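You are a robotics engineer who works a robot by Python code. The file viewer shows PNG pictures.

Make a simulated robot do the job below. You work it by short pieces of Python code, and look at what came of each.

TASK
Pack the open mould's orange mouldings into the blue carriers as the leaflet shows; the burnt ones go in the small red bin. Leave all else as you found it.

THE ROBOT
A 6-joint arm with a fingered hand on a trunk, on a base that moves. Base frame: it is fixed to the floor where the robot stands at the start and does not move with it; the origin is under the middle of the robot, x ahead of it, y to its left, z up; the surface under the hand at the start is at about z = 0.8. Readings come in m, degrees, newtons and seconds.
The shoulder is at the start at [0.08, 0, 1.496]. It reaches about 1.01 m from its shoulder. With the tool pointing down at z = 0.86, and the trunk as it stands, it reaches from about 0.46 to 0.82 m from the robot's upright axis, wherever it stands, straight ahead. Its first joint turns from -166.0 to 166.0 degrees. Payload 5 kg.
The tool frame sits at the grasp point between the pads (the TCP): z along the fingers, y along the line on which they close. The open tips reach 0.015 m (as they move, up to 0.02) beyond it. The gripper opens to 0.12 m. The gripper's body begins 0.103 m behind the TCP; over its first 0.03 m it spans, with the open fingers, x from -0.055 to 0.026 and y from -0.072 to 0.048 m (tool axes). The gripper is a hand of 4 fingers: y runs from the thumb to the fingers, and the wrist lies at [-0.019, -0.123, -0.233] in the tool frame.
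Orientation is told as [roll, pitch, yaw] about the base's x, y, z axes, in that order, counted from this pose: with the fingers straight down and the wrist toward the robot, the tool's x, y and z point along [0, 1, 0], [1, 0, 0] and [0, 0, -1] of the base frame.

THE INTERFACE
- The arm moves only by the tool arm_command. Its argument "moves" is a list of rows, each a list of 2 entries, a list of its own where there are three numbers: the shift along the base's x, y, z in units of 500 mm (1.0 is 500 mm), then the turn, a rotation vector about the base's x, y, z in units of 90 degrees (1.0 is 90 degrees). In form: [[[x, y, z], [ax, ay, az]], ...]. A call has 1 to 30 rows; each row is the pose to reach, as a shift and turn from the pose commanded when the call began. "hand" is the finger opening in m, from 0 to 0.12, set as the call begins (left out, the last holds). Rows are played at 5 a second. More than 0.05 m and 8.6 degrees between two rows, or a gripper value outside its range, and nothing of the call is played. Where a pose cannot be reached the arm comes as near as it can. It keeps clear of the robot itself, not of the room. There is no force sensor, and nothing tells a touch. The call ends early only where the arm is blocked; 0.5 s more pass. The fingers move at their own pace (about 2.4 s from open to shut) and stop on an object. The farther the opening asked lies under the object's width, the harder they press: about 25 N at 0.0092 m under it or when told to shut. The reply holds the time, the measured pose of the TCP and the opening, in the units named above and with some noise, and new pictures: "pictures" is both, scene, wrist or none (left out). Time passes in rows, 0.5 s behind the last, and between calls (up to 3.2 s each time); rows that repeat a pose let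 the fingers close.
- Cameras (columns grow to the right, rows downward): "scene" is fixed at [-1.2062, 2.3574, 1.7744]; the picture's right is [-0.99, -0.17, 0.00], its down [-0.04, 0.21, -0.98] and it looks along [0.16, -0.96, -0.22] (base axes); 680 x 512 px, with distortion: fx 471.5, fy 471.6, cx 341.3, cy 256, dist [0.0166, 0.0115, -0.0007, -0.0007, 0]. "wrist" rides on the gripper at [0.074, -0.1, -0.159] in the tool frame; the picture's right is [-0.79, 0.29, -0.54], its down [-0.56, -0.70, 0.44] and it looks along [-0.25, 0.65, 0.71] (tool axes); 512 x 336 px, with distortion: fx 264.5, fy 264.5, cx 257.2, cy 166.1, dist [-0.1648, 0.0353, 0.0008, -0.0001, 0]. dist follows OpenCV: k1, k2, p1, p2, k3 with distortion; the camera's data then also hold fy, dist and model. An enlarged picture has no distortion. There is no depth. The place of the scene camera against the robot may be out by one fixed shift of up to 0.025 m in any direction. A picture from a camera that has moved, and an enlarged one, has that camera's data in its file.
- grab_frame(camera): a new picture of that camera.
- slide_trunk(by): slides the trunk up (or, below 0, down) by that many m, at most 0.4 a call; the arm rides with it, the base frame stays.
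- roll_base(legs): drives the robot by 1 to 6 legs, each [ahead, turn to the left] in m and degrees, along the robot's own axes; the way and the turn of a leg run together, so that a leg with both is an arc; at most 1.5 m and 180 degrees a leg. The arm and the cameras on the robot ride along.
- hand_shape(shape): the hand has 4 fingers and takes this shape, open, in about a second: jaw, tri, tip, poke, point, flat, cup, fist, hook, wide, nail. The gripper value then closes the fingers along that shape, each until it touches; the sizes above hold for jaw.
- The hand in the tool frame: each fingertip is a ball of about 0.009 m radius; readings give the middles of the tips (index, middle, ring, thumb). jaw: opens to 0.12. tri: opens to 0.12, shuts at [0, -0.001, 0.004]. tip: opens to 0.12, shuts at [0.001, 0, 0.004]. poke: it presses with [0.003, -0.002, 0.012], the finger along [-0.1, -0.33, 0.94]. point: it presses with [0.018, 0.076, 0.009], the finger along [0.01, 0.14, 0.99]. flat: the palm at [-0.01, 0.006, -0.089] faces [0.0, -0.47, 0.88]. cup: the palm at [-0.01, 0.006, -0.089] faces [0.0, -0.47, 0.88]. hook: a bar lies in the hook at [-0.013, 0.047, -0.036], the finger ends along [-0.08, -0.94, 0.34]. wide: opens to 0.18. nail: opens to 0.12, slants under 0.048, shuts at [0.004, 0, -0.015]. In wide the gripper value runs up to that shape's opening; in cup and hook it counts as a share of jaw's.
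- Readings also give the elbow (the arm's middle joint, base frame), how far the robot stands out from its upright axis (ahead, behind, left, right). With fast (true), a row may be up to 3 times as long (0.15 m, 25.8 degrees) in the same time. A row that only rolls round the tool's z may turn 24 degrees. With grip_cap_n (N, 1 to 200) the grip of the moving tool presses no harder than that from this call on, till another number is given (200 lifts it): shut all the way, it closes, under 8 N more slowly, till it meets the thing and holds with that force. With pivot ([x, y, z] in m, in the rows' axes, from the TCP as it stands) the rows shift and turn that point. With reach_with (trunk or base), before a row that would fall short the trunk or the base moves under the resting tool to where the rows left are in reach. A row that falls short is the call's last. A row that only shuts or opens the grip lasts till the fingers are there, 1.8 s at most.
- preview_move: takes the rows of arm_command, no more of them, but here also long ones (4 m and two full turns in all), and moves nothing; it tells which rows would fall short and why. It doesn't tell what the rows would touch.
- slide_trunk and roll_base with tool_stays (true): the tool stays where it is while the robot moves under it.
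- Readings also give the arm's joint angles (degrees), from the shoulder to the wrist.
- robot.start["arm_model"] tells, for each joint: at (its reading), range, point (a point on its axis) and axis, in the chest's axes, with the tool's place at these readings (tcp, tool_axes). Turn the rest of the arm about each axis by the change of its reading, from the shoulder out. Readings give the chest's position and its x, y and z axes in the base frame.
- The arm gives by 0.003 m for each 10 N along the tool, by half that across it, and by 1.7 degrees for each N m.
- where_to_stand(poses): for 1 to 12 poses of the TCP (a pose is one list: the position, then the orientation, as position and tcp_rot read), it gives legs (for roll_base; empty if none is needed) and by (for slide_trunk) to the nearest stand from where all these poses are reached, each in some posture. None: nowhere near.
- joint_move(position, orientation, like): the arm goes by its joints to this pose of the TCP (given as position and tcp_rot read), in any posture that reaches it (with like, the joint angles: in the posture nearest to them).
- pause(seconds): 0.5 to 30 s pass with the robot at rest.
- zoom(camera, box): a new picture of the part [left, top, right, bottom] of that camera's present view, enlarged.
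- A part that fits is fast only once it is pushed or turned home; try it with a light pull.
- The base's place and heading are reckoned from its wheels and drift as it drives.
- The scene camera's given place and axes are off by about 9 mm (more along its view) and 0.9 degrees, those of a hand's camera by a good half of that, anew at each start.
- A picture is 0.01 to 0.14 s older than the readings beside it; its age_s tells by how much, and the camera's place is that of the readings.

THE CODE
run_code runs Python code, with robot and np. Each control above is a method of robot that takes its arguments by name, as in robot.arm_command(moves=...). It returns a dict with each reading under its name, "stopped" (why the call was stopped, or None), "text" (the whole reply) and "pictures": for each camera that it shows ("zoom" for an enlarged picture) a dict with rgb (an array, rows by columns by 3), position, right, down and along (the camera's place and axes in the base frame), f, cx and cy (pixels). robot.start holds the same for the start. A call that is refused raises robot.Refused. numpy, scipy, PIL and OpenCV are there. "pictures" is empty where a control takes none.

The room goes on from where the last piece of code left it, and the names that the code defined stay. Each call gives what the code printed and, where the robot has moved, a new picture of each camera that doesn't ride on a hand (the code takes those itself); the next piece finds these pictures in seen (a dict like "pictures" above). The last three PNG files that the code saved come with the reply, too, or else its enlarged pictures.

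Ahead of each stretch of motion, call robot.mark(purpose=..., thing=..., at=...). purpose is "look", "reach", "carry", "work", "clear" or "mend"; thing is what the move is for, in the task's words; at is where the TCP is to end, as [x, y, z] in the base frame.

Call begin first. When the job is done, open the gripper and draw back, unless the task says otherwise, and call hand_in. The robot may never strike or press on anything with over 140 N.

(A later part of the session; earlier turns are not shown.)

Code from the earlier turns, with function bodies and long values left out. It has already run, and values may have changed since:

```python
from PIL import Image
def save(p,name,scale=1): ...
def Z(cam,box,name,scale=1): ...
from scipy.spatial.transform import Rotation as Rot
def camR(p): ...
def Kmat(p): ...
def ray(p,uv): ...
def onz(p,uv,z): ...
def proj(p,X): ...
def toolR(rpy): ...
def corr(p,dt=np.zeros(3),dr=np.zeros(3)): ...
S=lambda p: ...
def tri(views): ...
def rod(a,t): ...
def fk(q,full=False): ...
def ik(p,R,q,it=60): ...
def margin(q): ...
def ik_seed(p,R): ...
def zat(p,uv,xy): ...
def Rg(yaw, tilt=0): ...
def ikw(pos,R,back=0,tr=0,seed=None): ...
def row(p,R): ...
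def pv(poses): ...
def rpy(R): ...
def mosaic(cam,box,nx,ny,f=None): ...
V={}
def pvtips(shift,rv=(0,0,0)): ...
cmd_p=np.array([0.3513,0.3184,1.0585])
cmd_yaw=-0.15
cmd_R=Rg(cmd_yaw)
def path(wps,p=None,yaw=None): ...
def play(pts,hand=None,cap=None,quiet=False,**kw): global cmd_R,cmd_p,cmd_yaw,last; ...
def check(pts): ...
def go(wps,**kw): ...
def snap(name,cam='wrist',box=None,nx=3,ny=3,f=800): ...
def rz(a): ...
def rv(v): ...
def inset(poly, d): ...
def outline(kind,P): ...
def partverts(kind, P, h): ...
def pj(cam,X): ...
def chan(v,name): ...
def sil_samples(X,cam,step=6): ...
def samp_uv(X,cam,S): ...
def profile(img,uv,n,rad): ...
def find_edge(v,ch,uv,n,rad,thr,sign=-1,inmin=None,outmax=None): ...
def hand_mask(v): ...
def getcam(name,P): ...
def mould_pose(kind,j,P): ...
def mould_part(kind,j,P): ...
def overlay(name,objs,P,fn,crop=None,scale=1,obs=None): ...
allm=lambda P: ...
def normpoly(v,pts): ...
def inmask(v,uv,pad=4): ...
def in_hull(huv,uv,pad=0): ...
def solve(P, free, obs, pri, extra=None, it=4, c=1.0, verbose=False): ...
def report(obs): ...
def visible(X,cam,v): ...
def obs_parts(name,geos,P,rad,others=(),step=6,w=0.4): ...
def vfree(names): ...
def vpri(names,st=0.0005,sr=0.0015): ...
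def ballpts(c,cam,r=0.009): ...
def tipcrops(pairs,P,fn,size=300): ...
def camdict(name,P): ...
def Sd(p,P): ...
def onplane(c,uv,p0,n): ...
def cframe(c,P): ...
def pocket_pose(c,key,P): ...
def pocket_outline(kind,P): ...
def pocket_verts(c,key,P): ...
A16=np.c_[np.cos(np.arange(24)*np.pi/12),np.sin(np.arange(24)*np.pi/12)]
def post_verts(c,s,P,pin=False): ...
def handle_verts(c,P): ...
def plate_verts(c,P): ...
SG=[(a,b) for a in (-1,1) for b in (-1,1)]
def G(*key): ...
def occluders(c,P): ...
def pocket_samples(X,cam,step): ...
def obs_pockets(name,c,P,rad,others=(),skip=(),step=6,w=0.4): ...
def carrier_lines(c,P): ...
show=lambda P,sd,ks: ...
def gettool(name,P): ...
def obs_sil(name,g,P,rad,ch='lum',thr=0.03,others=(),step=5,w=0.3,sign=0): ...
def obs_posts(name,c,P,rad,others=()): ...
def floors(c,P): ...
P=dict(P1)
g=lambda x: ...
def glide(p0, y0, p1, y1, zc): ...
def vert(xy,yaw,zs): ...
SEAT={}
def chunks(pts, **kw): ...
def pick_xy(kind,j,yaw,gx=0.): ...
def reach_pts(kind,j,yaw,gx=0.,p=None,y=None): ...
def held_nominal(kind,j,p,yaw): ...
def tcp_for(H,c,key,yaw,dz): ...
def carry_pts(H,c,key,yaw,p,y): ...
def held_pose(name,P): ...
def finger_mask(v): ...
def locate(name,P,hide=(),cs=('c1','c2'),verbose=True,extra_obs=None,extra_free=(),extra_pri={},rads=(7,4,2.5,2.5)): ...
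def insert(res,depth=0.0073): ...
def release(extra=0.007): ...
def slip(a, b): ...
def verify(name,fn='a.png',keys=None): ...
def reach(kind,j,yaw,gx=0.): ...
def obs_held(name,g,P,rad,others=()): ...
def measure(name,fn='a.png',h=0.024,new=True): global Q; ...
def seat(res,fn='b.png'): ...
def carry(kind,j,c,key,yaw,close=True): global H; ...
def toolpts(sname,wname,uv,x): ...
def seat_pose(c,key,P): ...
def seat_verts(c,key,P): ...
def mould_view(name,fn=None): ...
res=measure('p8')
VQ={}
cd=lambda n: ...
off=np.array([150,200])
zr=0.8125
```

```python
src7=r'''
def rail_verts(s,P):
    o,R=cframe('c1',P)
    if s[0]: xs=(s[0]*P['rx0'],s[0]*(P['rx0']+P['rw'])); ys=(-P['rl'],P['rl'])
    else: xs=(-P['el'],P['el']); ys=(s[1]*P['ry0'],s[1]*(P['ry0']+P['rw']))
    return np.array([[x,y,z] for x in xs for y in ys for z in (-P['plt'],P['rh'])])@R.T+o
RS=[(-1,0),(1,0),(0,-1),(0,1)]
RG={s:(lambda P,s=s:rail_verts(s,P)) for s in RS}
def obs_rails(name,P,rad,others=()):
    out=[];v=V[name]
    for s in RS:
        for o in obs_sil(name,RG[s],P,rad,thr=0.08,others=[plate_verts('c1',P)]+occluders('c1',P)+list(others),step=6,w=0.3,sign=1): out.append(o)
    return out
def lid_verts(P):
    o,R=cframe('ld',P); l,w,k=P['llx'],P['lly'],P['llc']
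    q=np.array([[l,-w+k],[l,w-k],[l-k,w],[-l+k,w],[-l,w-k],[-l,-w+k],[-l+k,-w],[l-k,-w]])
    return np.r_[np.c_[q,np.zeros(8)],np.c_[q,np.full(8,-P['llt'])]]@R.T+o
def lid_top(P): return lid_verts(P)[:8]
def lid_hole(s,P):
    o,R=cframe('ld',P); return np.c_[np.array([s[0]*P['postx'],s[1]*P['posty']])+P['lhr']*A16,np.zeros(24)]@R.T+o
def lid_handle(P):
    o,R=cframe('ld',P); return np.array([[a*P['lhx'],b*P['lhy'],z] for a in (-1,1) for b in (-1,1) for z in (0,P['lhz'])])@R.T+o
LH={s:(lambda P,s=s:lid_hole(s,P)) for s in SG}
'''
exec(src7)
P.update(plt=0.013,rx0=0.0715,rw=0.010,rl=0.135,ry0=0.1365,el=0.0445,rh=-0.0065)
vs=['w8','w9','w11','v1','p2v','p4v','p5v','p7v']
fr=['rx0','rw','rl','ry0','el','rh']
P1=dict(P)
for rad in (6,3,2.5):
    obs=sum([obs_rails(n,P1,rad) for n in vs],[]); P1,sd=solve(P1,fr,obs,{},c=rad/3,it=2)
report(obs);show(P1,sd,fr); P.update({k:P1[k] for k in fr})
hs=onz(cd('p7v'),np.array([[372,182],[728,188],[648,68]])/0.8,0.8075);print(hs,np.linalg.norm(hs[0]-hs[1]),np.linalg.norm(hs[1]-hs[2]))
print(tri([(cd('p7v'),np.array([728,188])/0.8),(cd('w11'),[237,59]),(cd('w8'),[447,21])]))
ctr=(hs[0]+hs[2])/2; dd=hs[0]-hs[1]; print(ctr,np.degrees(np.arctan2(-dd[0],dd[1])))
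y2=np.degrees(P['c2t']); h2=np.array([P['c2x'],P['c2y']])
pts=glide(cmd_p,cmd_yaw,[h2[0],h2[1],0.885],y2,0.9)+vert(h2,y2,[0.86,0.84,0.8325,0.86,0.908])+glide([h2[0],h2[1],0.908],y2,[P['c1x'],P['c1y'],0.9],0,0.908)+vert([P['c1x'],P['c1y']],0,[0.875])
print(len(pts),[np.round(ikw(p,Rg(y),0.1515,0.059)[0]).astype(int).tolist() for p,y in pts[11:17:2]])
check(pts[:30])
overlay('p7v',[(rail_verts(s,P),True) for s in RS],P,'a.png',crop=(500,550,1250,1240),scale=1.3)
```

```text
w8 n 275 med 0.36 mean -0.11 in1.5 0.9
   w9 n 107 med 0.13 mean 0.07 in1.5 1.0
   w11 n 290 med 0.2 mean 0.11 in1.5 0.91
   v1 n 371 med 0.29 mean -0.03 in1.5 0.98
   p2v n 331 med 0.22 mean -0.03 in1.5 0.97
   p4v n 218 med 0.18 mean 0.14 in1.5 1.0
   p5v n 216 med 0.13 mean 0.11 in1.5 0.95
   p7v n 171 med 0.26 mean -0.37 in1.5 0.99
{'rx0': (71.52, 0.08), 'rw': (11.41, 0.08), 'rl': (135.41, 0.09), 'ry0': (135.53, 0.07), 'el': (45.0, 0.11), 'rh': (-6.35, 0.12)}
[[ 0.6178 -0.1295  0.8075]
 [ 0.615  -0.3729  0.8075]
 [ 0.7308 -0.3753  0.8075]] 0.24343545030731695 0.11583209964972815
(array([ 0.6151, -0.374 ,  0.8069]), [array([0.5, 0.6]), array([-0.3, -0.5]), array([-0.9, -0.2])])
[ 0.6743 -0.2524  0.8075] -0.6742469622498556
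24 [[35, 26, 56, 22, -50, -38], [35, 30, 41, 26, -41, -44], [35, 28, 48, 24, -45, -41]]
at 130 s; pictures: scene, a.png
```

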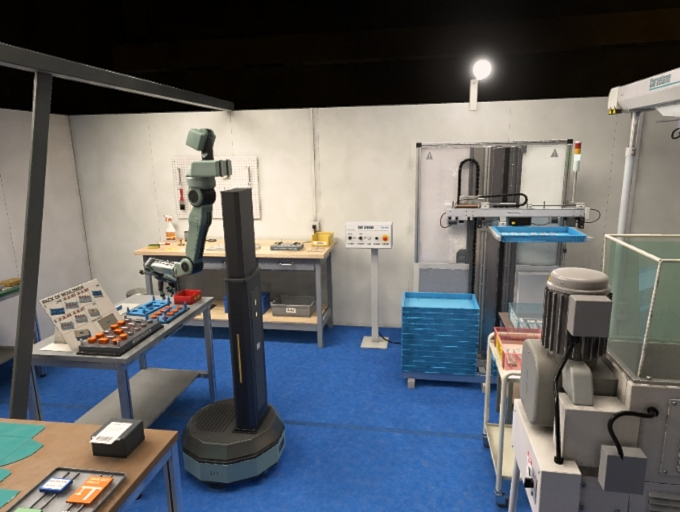

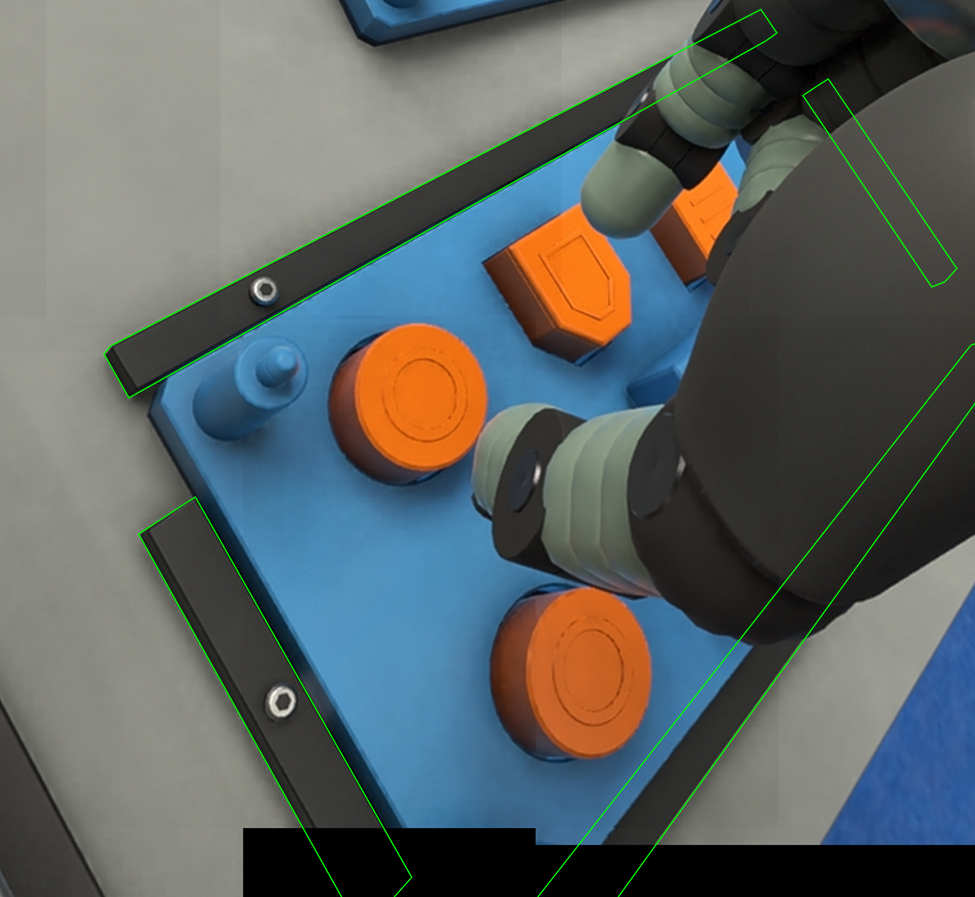

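```python
robot.mark(purpose='reach',thing='second blue carrier, by its handle',at=[h2[0],h2[1],0.8325])
last=robot.hand_shape(shape='tri'); print(last['fingertips'],last['width'])
pts=glide(cmd_p,cmd_yaw,[h2[0],h2[1],0.885],y2,0.9)+vert(h2,y2,[0.866])
check(pts);play(pts,hand=0.028); print(last['fingertips'])
snap('t1',box=[20,0,400,336]); snap('st1','scene',[118,285,178,330],1,1,5400)
overlay('t1',carrier_lines('c2',P),P,'a.png',scale=0.8); save(V['st1'],'b.png',1.6)
```

```text
[[0.01, 0.0688, 0.0041], [-0.0124, 0.0607, 0.0054], [-0.0335, -0.0082, -0.0665], [-0.0002, -0.0678, 0.0031]] 0.114
t 133.8 cmd [ 0.4979 -0.3076  0.866 ] -6.45 err mm [ 1.1 -0.5  1.1] [-0.1, 0.1, -6.3] w 0.0279 tips [0.0111, 0.0232, 0.0053] [0.0002, -0.0239, 0.003] J [34.9, 27.3, 0.0, 50.3, 23.2, -46.5, -40.2] chest [-0.152, 0.0, 1.5556]
[[0.0111, 0.0232, 0.0053], [-0.0125, 0.0234, 0.0055], [-0.033, -0.0075, -0.0657], [0.0002, -0.0239, 0.003]]
at 134 s; pictures: scene, a.png, b.png
```

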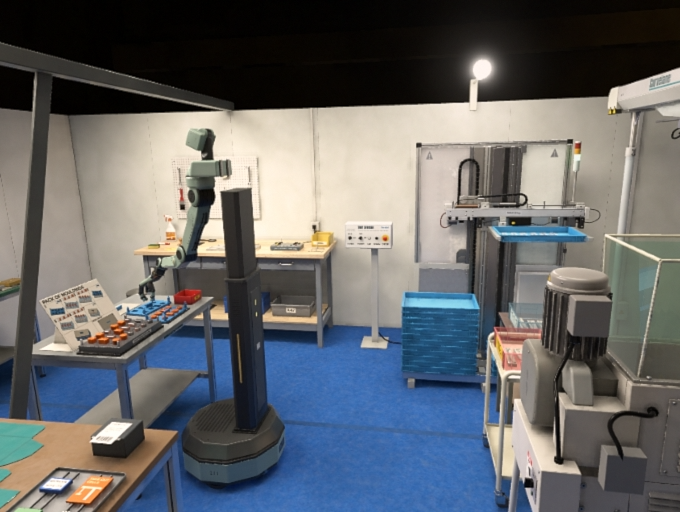

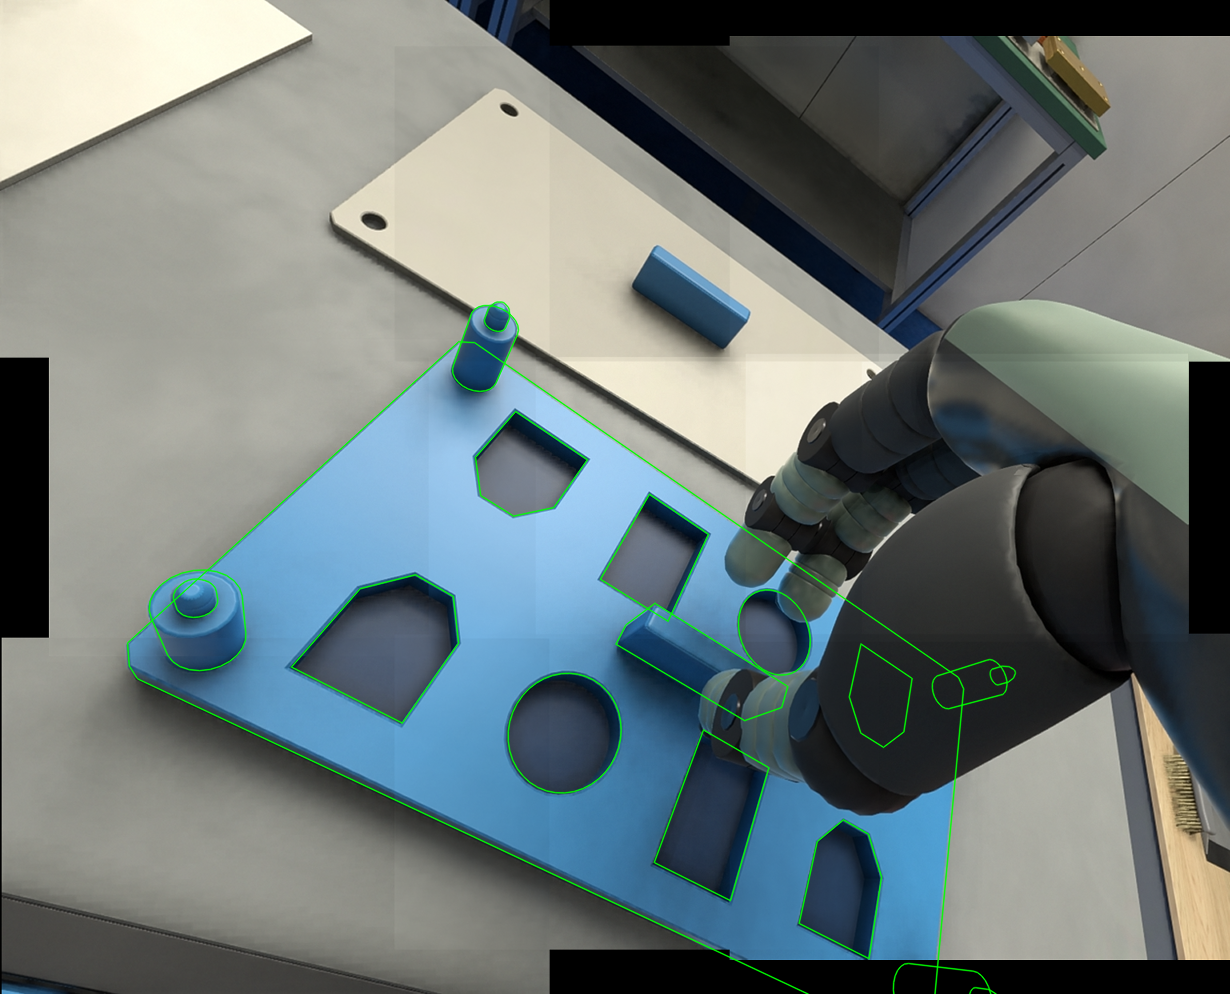

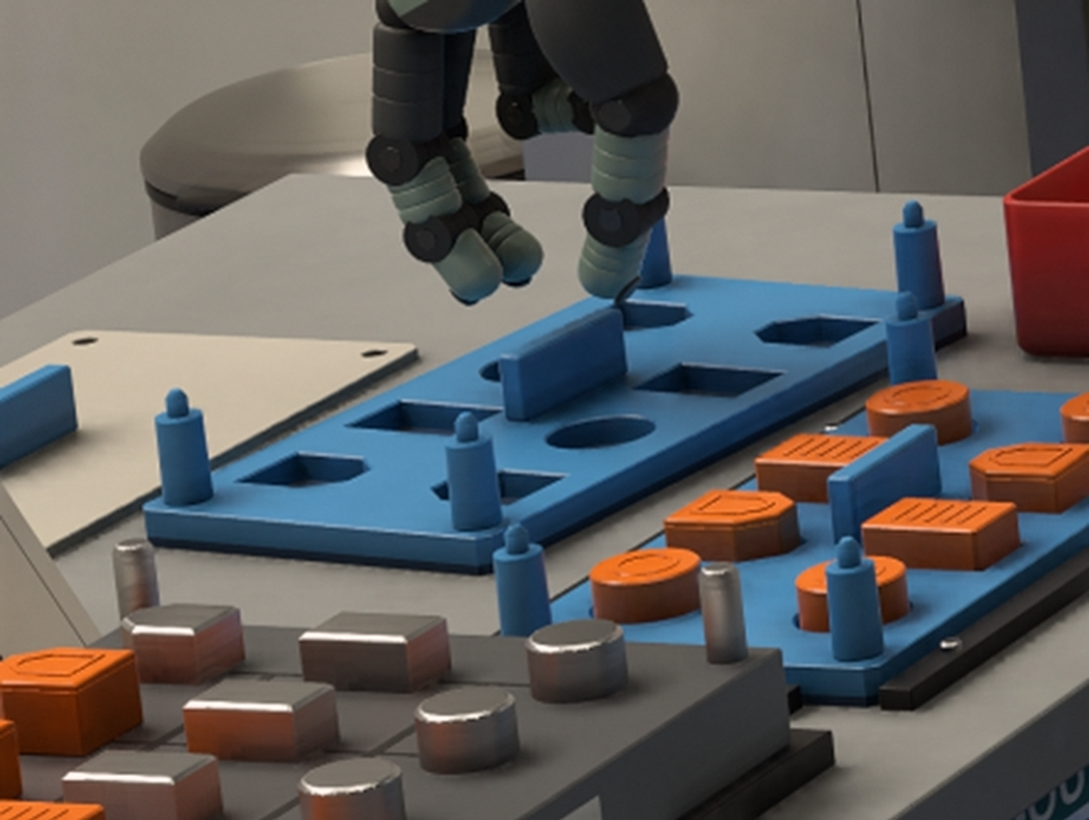

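```python
ZH=0.8335
pts=vert(h2,y2,[0.848,ZH+0.003,ZH]);check(pts);play(pts)
play([(cmd_p.copy(),cmd_yaw)],hand=0.0,cap=25); print(last['fingertips'])
snap('t2',box=[20,0,400,336])
MASK_TRI=normpoly(V['t1'],np.array([(715,600),(722,545),(745,500),(800,410),(930,335),(965,305),(1040,295),(1400,380),(1400,1100),(1230,850),(1130,680),(920,800),(870,820),(810,795),(700,760),(690,700),(700,640)])/0.8)
V['t2']['mask']=MASK_TRI
Qg,sd,obs=locate('t2',P,cs=('c2',)); report(obs); print([round(Qg['t2_%d'%i]*1000,1) for i in range(6)])
robot.mark(purpose='carry',thing='second blue carrier onto the first',at=[P['c1x'],P['c1y'],0.876])
pts=vert(h2,y2,[ZH+0.005,ZH+0.015,ZH+0.035,ZH+0.06,0.908]);check(pts);play(pts); print(last['fingertips'])
snap('t3',box=[20,0,400,336]); V['t3']['mask']=MASK_TRI; snap('st3','scene',[115,275,185,330],1,1,4600)
a=V['t2']['rgb'];b=V['t3']['rgb'];Image.fromarray(a//2+b//2).resize((1230,994)).save('a.png');save(V['st3'],'b.png',1.6)
```

```text
t 134.9 cmd [ 0.4979 -0.3076  0.8335] -6.45 err mm [ 0.6 -0.9  0.9] [-0.2, 0.0, -6.4] w 0.0279 tips [0.0111, 0.0232, 0.0053] [0.0002, -0.0239, 0.003] J [34.9, 30.4, 0.0, 39.1, 26.9, -39.1, -45.1] chest [-0.152, -0.0002, 1.5556]
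t 136.4 cmd [ 0.4979 -0.3076  0.8335] -6.45 err mm [ 1.  -0.6 -0.4] [-0.2, 0.2, -6.4] w 0.0055 tips [0.0117, 0.0112, 0.0037] [0.0003, -0.0132, 0.0027] J [34.9, 30.3, 0.0, 39.2, 26.9, -39.2, -45.2] chest [-0.1521, -0.0003, 1.5555]
[[0.0117, 0.0112, 0.0037], [-0.0109, 0.0097, 0.0049], [-0.0334, -0.0077, -0.0691], [0.0003, -0.0132, 0.0027]]
   t2 n 602 med 0.24 mean 0.11 in1.5 0.96
[np.float64(0.9), np.float64(-0.1), np.float64(0.8), np.float64(-1.0), np.float64(0.5), np.float64(1.0)]
t 137.8 cmd [ 0.4979 -0.3076  0.908 ] -6.45 err mm [1.1 0.9 0.7] [-0.2, 0.0, -6.4] w 0.0043 tips [0.0117, 0.0112, 0.0037] [0.0005, -0.0118, 0.0028] J [34.8, 25.0, 0.0, 61.3, 20.5, -54.6, -35.8] chest [-0.1514, -0.0005, 1.5539]
[[0.0117, 0.0112, 0.0037], [-0.0101, 0.0097, 0.0057], [-0.0331, -0.0049, -0.078], [0.0005, -0.0118, 0.0028]]
at 138 s; pictures: scene, a.png, b.png
```

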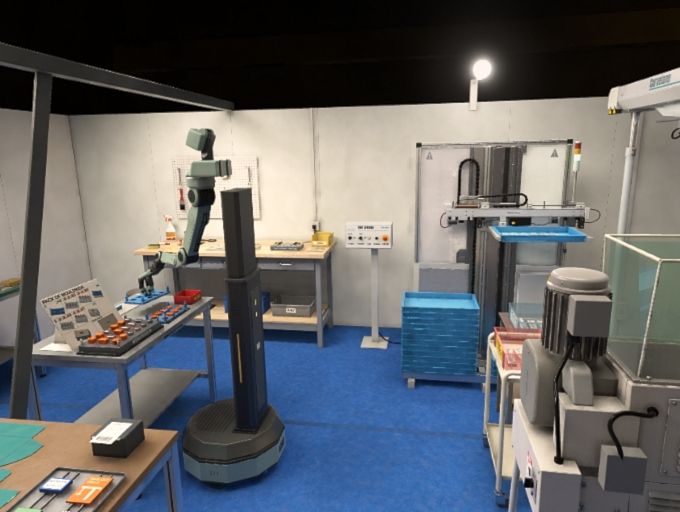

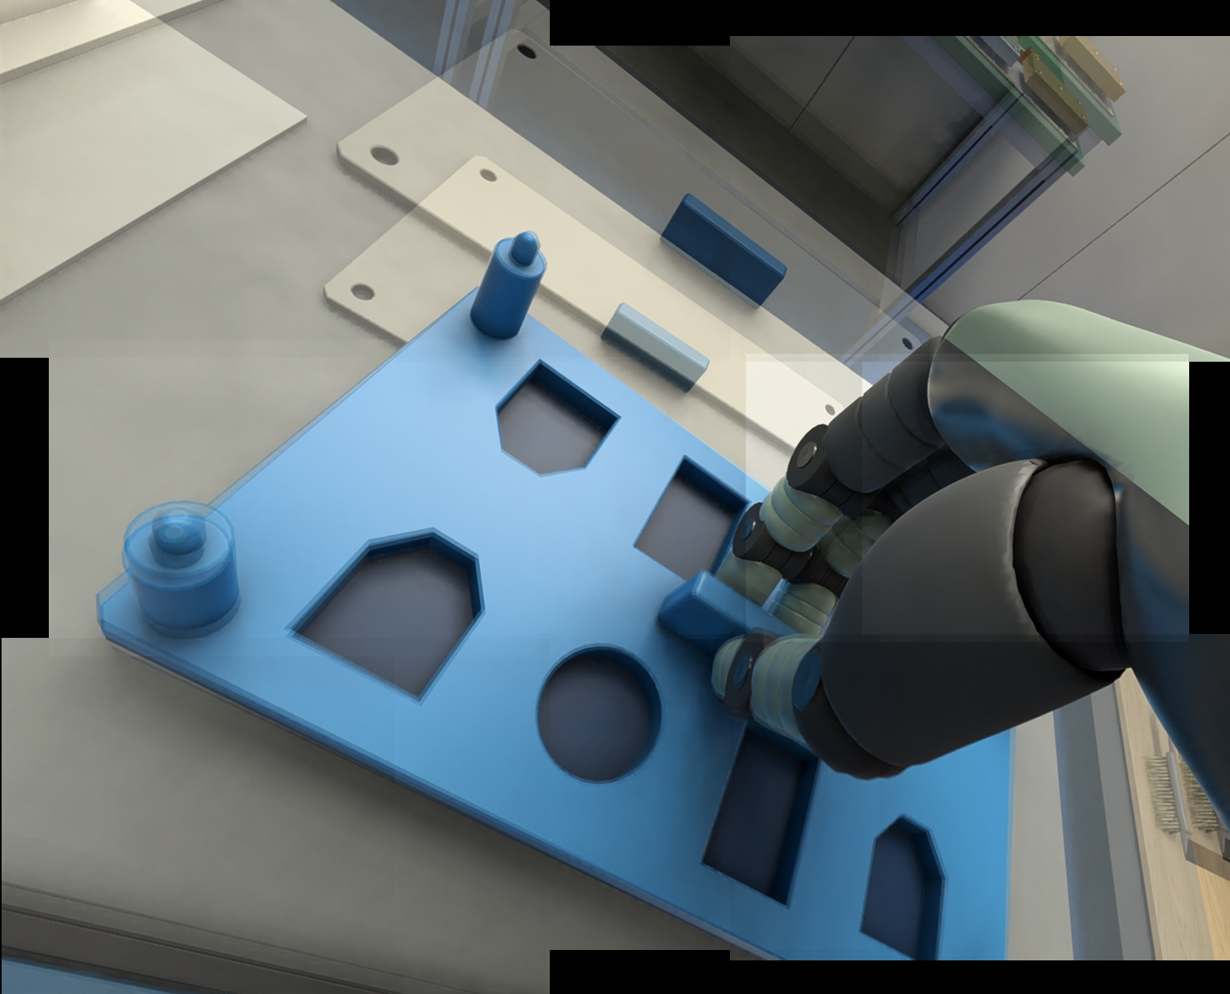

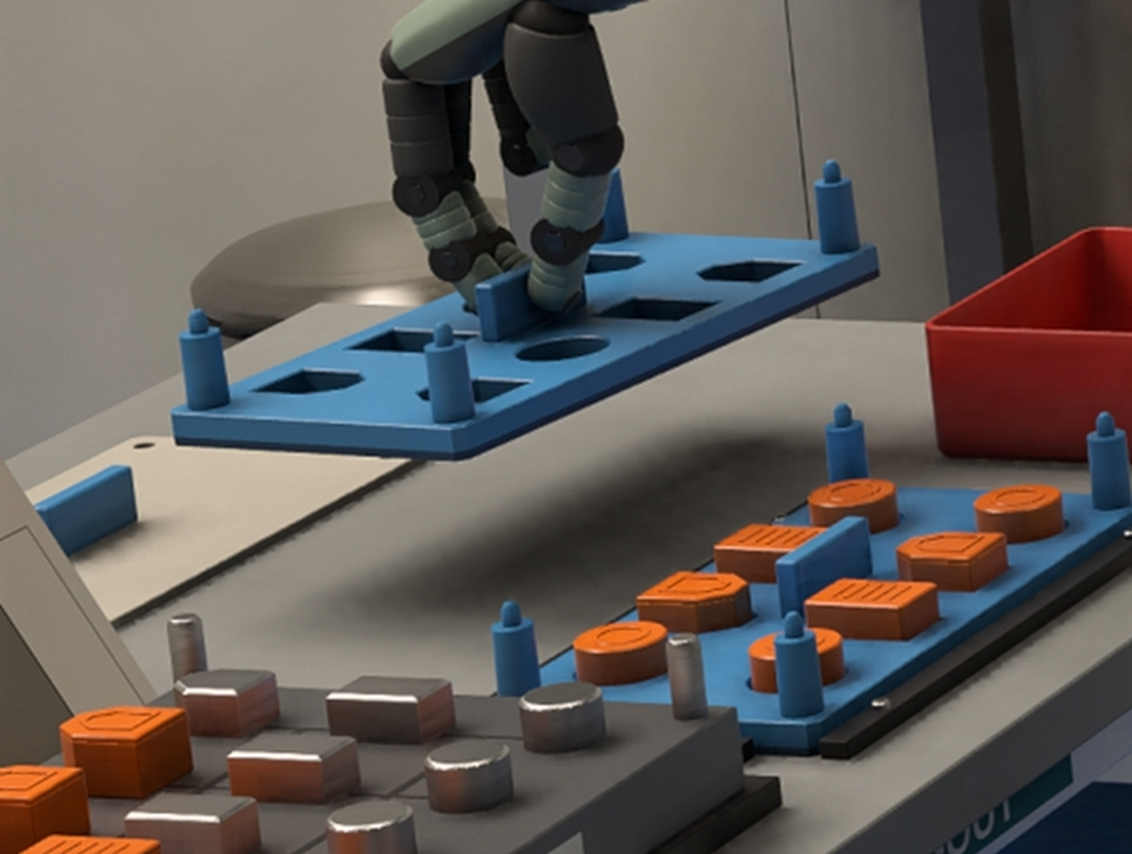

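```python
c2p=['c2x','c2y','c2z','c2t','c2a','c2b']
def fit_c2(wname,sname,Q,rads=(12,6,3,2.5),rails=False,free_view=False):
    Q=dict(Q); Q.setdefault('c2a',0.);Q.setdefault('c2b',0.)
    pr=vpri([wname],0.0007,0.0015)
    for rad in rads:
        obs=obs_pockets(wname,'c2',Q,rad)
        if rad<5: obs+=obs_posts(wname,'c2',Q,rad)
        if sname and rad<7: obs+=obs_pockets(sname,'c2',Q,min(rad,4),w=0.15)+[dict(o,w=0.15) for o in obs_posts(sname,'c2',Q,min(rad,4))]
        if rails: obs+=obs_rails(wname,Q,min(rad,6),others=[plate_verts('c2',Q)]+occluders('c2',Q))
        Q,sd=solve(Q,c2p+(vfree([wname]) if free_view else []),obs,pr,c=min(2,rad/3),it=2)
    return Q,sd,obs
Q3=dict(P);Q3['c2z']+=0.908-ZH
Q3,sd,obs=fit_c2('t3',None,Q3);report(obs);show(Q3,sd,c2p)
Q3b,sd,obs=fit_c2('t3','st3',Q3,rads=(5,3),free_view=True);report(obs);show(Q3b,sd,c2p+vfree(['t3']))
overlay('t3',carrier_lines('c2',Q3b),Q3b,'a.png',scale=0.8);overlay('st3',carrier_lines('c2',Q3b),Q3b,'b.png',scale=1.8)
```

```text
t3 n 611 med 0.2 mean 0.11 in1.5 0.95
{'c2x': (497.21, 0.06), 'c2y': (-306.78, 0.04), 'c2z': (890.0, 0.09), 'c2t': (-119.39, 0.7), 'c2a': (12.13, 1.45), 'c2b': (23.88, 1.57)}
   t3 n 636 med 0.23 mean 0.19 in1.5 0.91
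   st3 n 273 med 0.4 mean -0.24 in1.5 0.98
{'c2x': (497.34, 0.5), 'c2y': (-306.76, 0.61), 'c2z': (890.21, 0.36), 'c2t': (-119.26, 1.58), 'c2a': (12.1, 1.89), 'c2b': (24.18, 2.07), 't3_0': (0.13, 0.49), 't3_1': (0.01, 0.61), 't3_2': (0.23, 0.36), 't3_3': (-0.04, 1.43), 't3_4': (0.02, 1.47), 't3_5': (-0.01, 1.45)}
at 138 s; pictures: a.png, b.png
```

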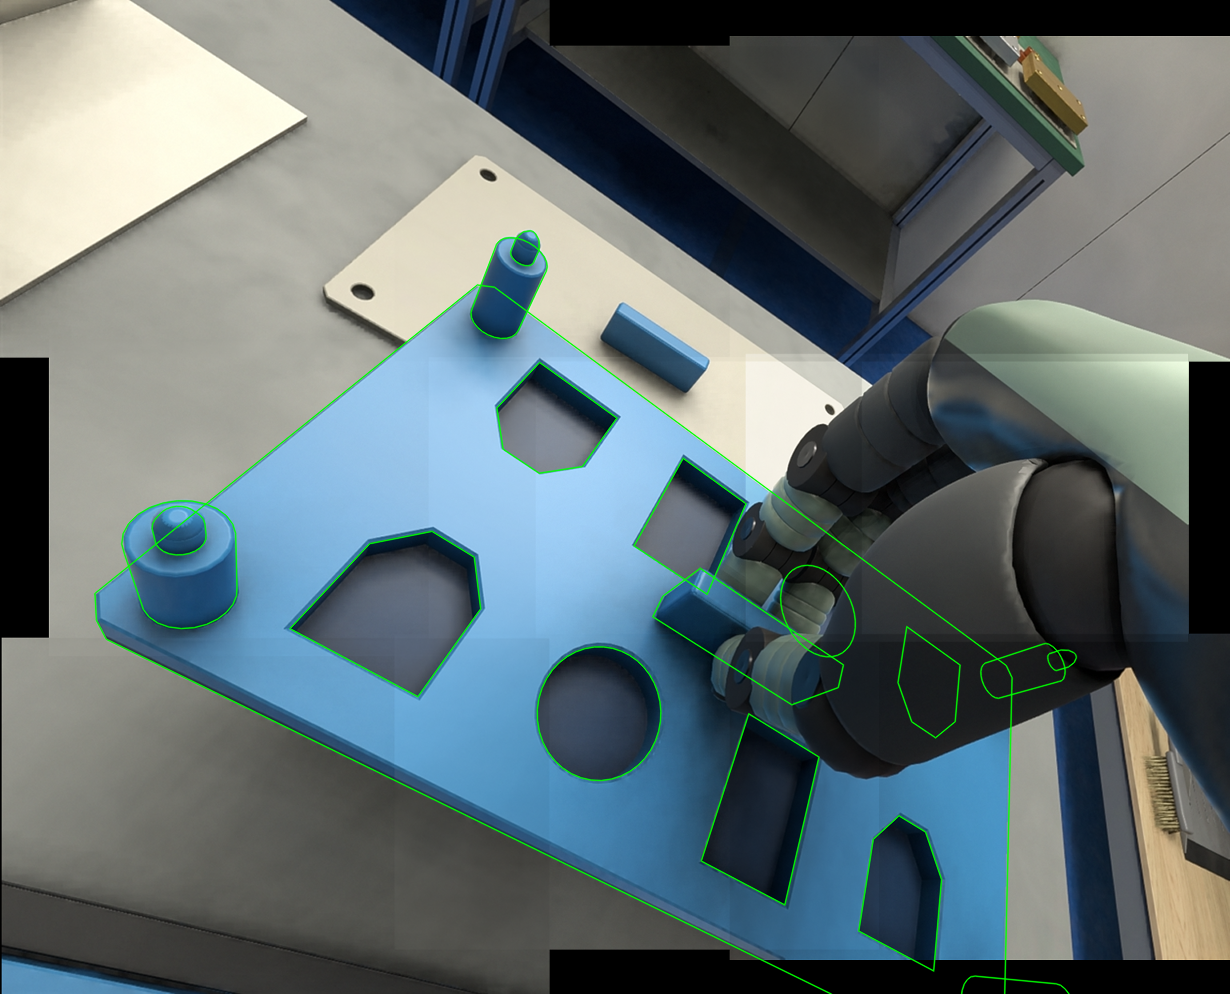

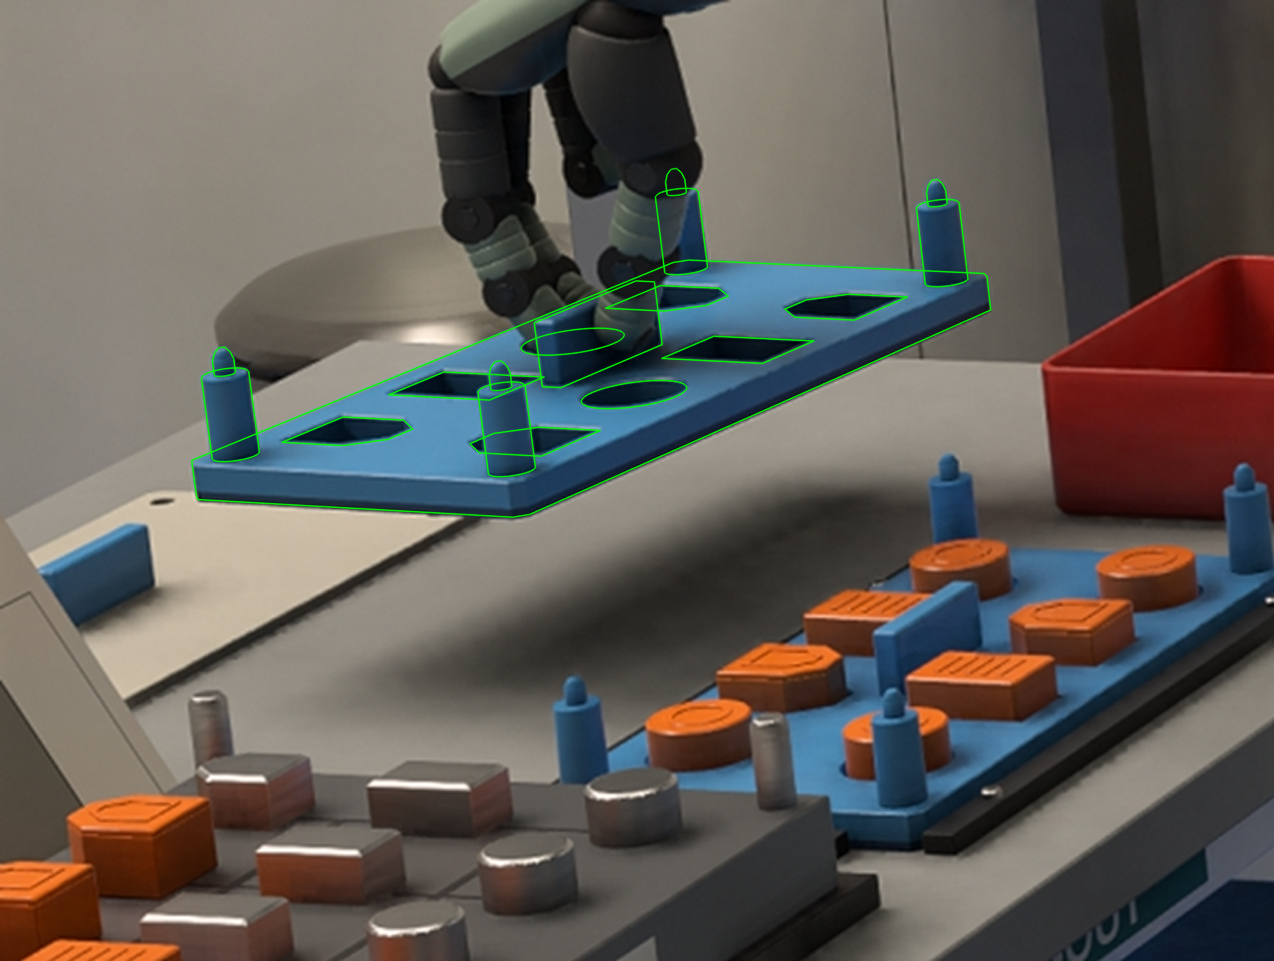

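```python
def yawof(R): return float(np.degrees(np.arctan2(R[1,1],R[0,1])))
def playR(pts,hand=None,cap=None,**kw):
    global cmd_p,cmd_yaw,cmd_R,last
    moves=[row(p,R) for p,R in pts]
    t=robot.preview_move(moves=moves)['text']
    if 'every row is in reach' not in t: print(t); raise RuntimeError('out of reach')
    a=dict(moves=moves,**kw)
    if hand is not None: a['hand']=hand
    if cap is not None: a['grip_cap_n']=cap
    r=robot.arm_command(**a); last=r
    cmd_p,cmd_R=np.array(pts[-1][0]),pts[-1][1]; cmd_yaw=yawof(cmd_R)
    print('t',r['time_s'],'cmd',cmd_p,np.round(rpy(cmd_R),2),'err mm',np.round((np.array(r['position'])-cmd_p)*1000,1),r['tcp_rot'],'w',r['width'],'J',r['joint angles'],'chest',r['chest position'])
    if r['stopped']: print('STOPPED',r['text']); raise RuntimeError('stopped')
    return r
def tool_for(o,R,ot,Rt):
    D=Rt@R.T; return ot+D@(cmd_p-o),D@cmd_R
def slerp(Ra,Rb,t): return rv(Rot.from_matrix(Rb@Ra.T).as_rotvec()*t)@Ra
def glideR(p1,R1,zc,step=0.036):
    L=np.linalg.norm((p1-cmd_p)[:2]); n=int(np.ceil(L/step))+2
    v=np.ones(n);v[0]=v[-1]=0.35;v[1]=v[-2]=0.75;s=np.cumsum(v)/v.sum()
    return [(np.r_[(cmd_p+(p1-cmd_p)*t)[:2],zc],slerp(cmd_R,R1,t)) for t in s]
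o1,R1=cframe('c1',P); o,R=cframe('c2',Q3b)
pt,Rt=tool_for(o,R,o1+[0,0,0.0563],R1); print(pt,rpy(Rt))
playR(glideR(pt,Rt,0.908)+[(pt+[0,0,0.007],Rt),(pt,Rt)])
snap('t4',box=[20,0,400,336]); V['t4']['mask']=MASK_TRI; snap('st4','scene',[135,280,200,335],1,1,4600)
Q4=dict(Q3b);Q4.update(c2x=o1[0],c2y=o1[1],c2z=o1[2]+0.0563,c2t=P['c1t'],c2a=0,c2b=0)
Q4,sd,obs=fit_c2('t4',None,Q4,rails=True,free_view=True);report(obs);show(Q4,sd,c2p+vfree(['t4']))
print('rel',np.round((cframe('c2',Q4)[0]-o1)*1000,2),np.degrees(Q4['c2t']-P['c1t']))
overlay('t4',carrier_lines('c2',Q4)+[(rail_verts(s,P),True) for s in RS]+[(plate_verts('c1',P),True)],Q4,'a.png',obs=np.concatenate([x['e'] for x in obs]));overlay('st4',carrier_lines('c2',Q4)+[(X,True) for X in occluders('c1',P)[:8]],Q4,'b.png',scale=2)
```

```text
[ 0.3153 -0.1993  0.8905] [-0.7029 -1.3806  0.2864]
t 140.3 cmd [ 0.3153 -0.1993  0.8905] [-0.7  -1.38  0.29] err mm [ 0.1  1.6 -0.8] [-0.7, -1.6, 0.3] w 0.0048 J [39.8, -6.1, 0.0, 98.3, 26.3, -63.1, -46.4] chest [-0.1517, -0.0002, 1.554]
   t4 n 818 med 0.26 mean -0.11 in1.5 0.89
{'c2x': (314.09, 0.14), 'c2y': (-199.45, 0.28), 'c2z': (872.53, 0.65), 'c2t': (-57.45, 1.19), 'c2a': (-11.19, 2.11), 'c2b': (3.25, 2.26), 't4_0': (-0.67, 0.15), 't4_1': (0.18, 0.29), 't4_2': (0.22, 0.65), 't4_3': (0.13, 1.46), 't4_4': (0.46, 1.47), 't4_5': (0.68, 0.92)}
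rel [-0.99 -0.71 56.13] -3.18706359842173
at 140 s; pictures: scene, a.png, b.png
```

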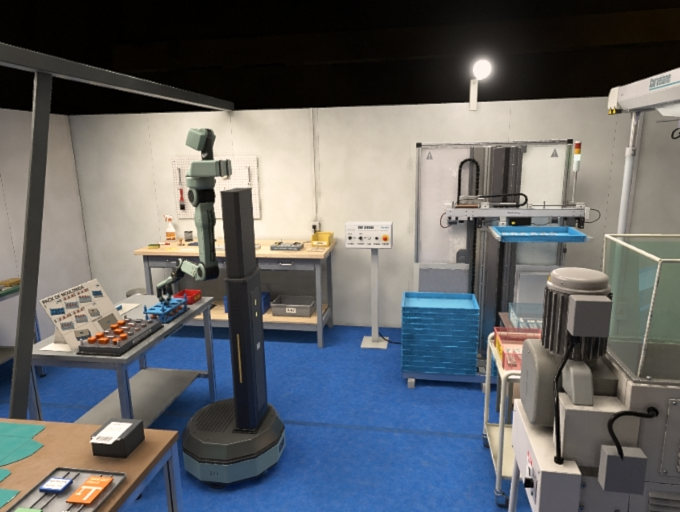

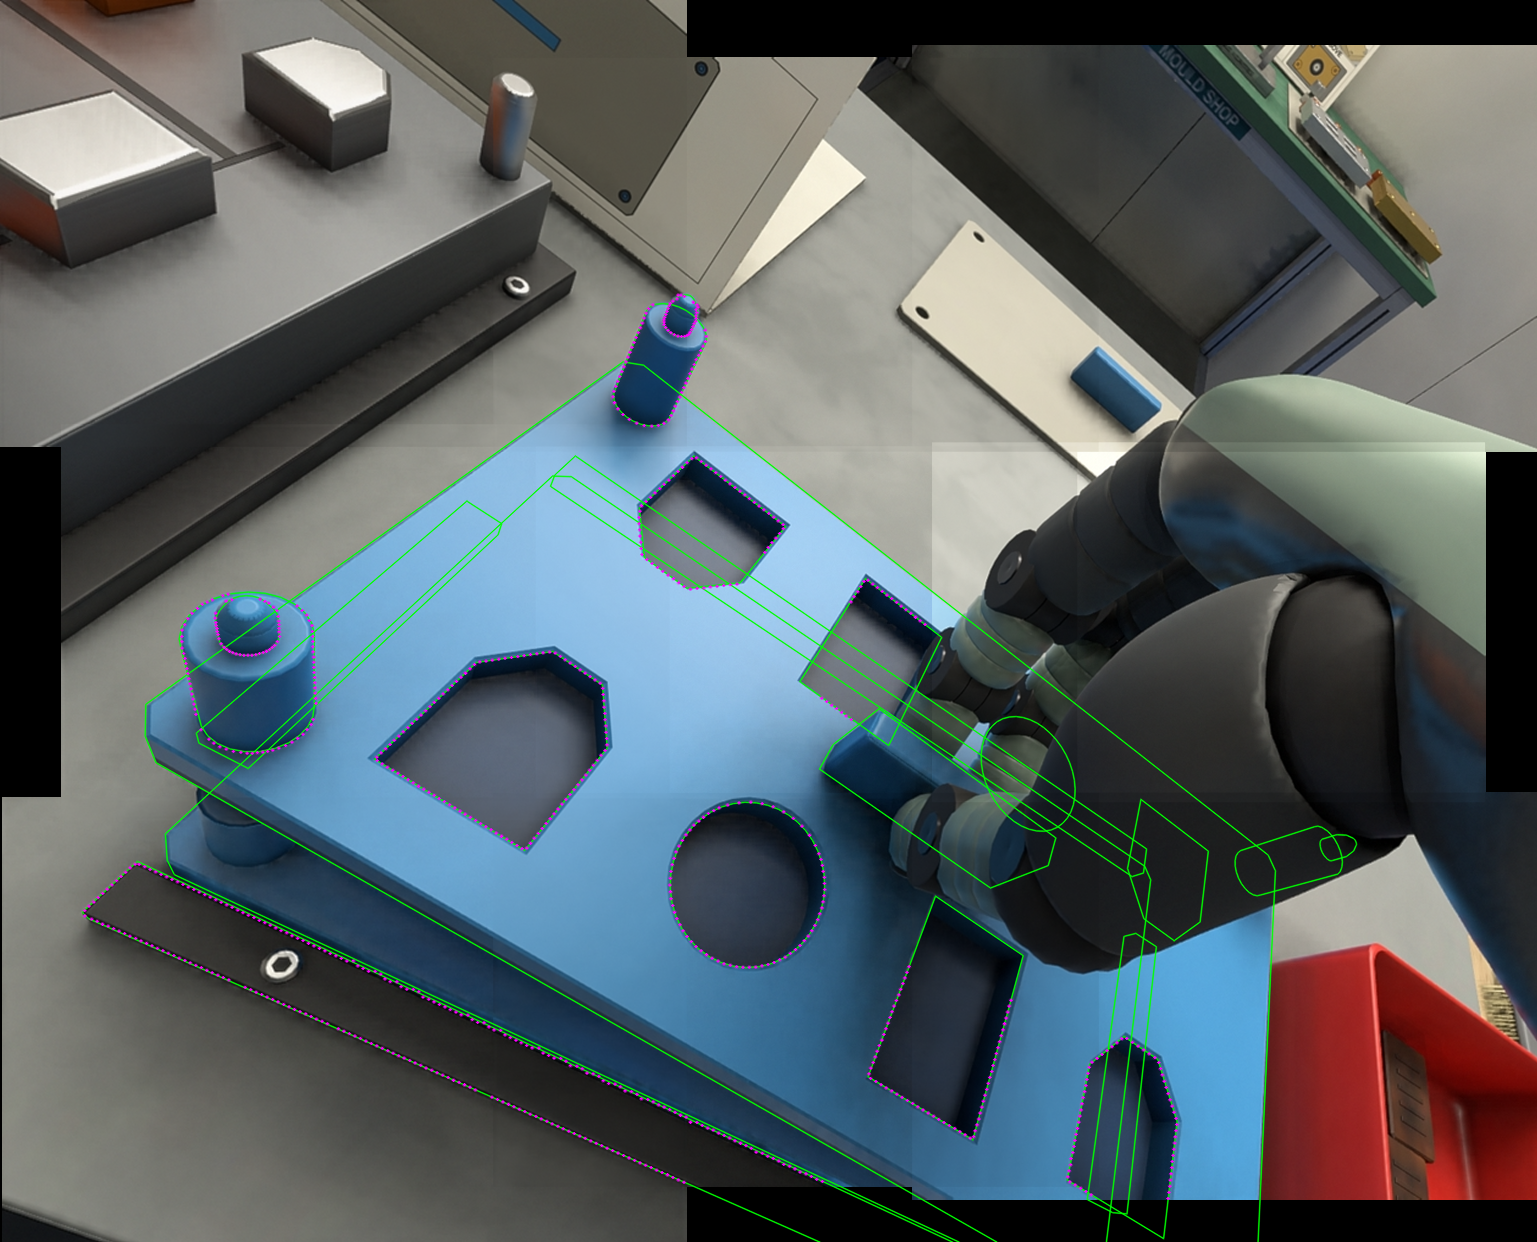

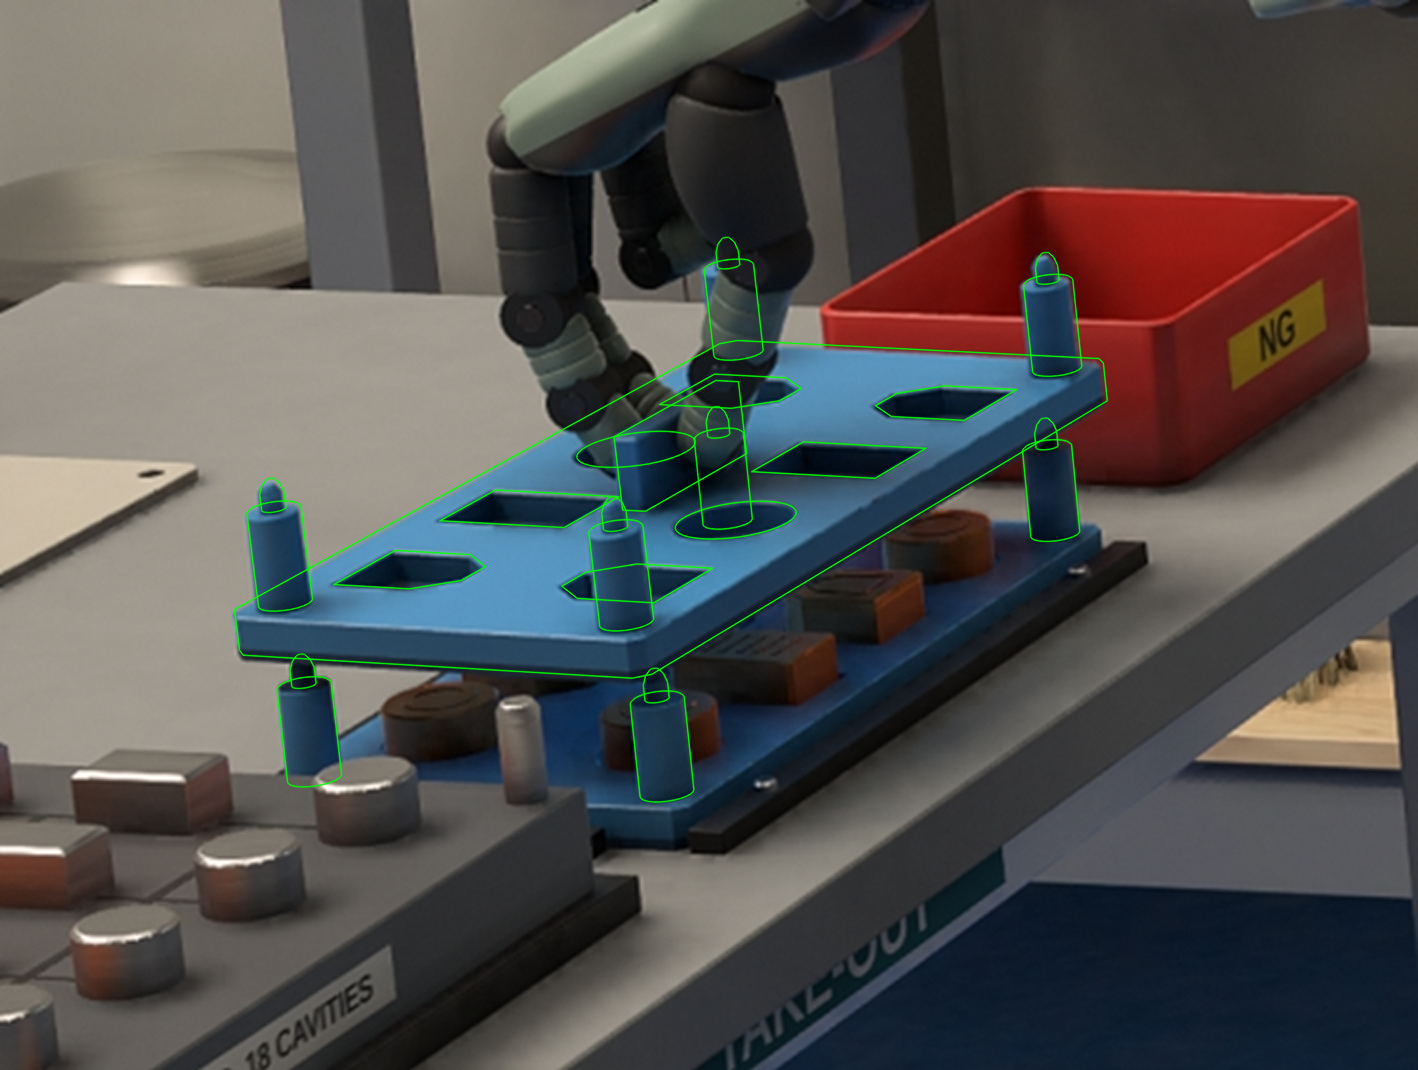

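```python
def meas_c2(n,Q0,draw=True):
    snap(n,box=[20,0,400,336]); V[n]['mask']=MASK_TRI; snap('s'+n,'scene',[135,280,200,335],1,1,4600)
    Qa,sd,obs=fit_c2(n,None,Q0,rails=True,free_view=True)
    Qb,sd,obs=fit_c2(n,'s'+n,Qa,rads=(4,2.5),rails=True,free_view=True);report(obs)
    for Qx in (Qa,Qb): print('rel mm',np.round((cframe('c2',Qx)[0]-o1)*1000,2),'yaw',round(np.degrees(Qx['c2t']-P['c1t']),2),'tilt',np.round(np.degrees([Qx['c2a'],Qx['c2b']]),2),'view',np.round([Qx[k]*1000 for k in vfree([n])],1))
    if draw:
        overlay(n,carrier_lines('c2',Qb)+[(rail_verts((-1,0),P),True)],Qb,'a.png',scale=0.8);overlay('s'+n,carrier_lines('c2',Qb)[8:],Qb,'b.png',scale=2,crop=(80,100,620,450))
    return Qb
Q5=meas_c2('t5',Q4)
print(last['fingertips'])
```

```text
t5 n 820 med 0.26 mean -0.1 in1.5 0.88
   st5 n 281 med 0.53 mean -0.27 in1.5 0.95
rel mm [-0.99 -0.72 56.13] yaw -3.19 tilt [-0.64  0.18] view [-0.7  0.2  0.2  0.1  0.5  0.6]
rel mm [-0.93 -0.55 55.61] yaw -3.18 tilt [-0.66  0.19] view [-0.6  0.3 -0.3 -0.   0.5  0.8]
[[0.0117, 0.0112, 0.0037], [-0.0128, 0.0092, 0.0044], [-0.0331, -0.0049, -0.078], [0.0005, -0.0118, 0.0028]]
at 140 s; pictures: a.png, b.png
```

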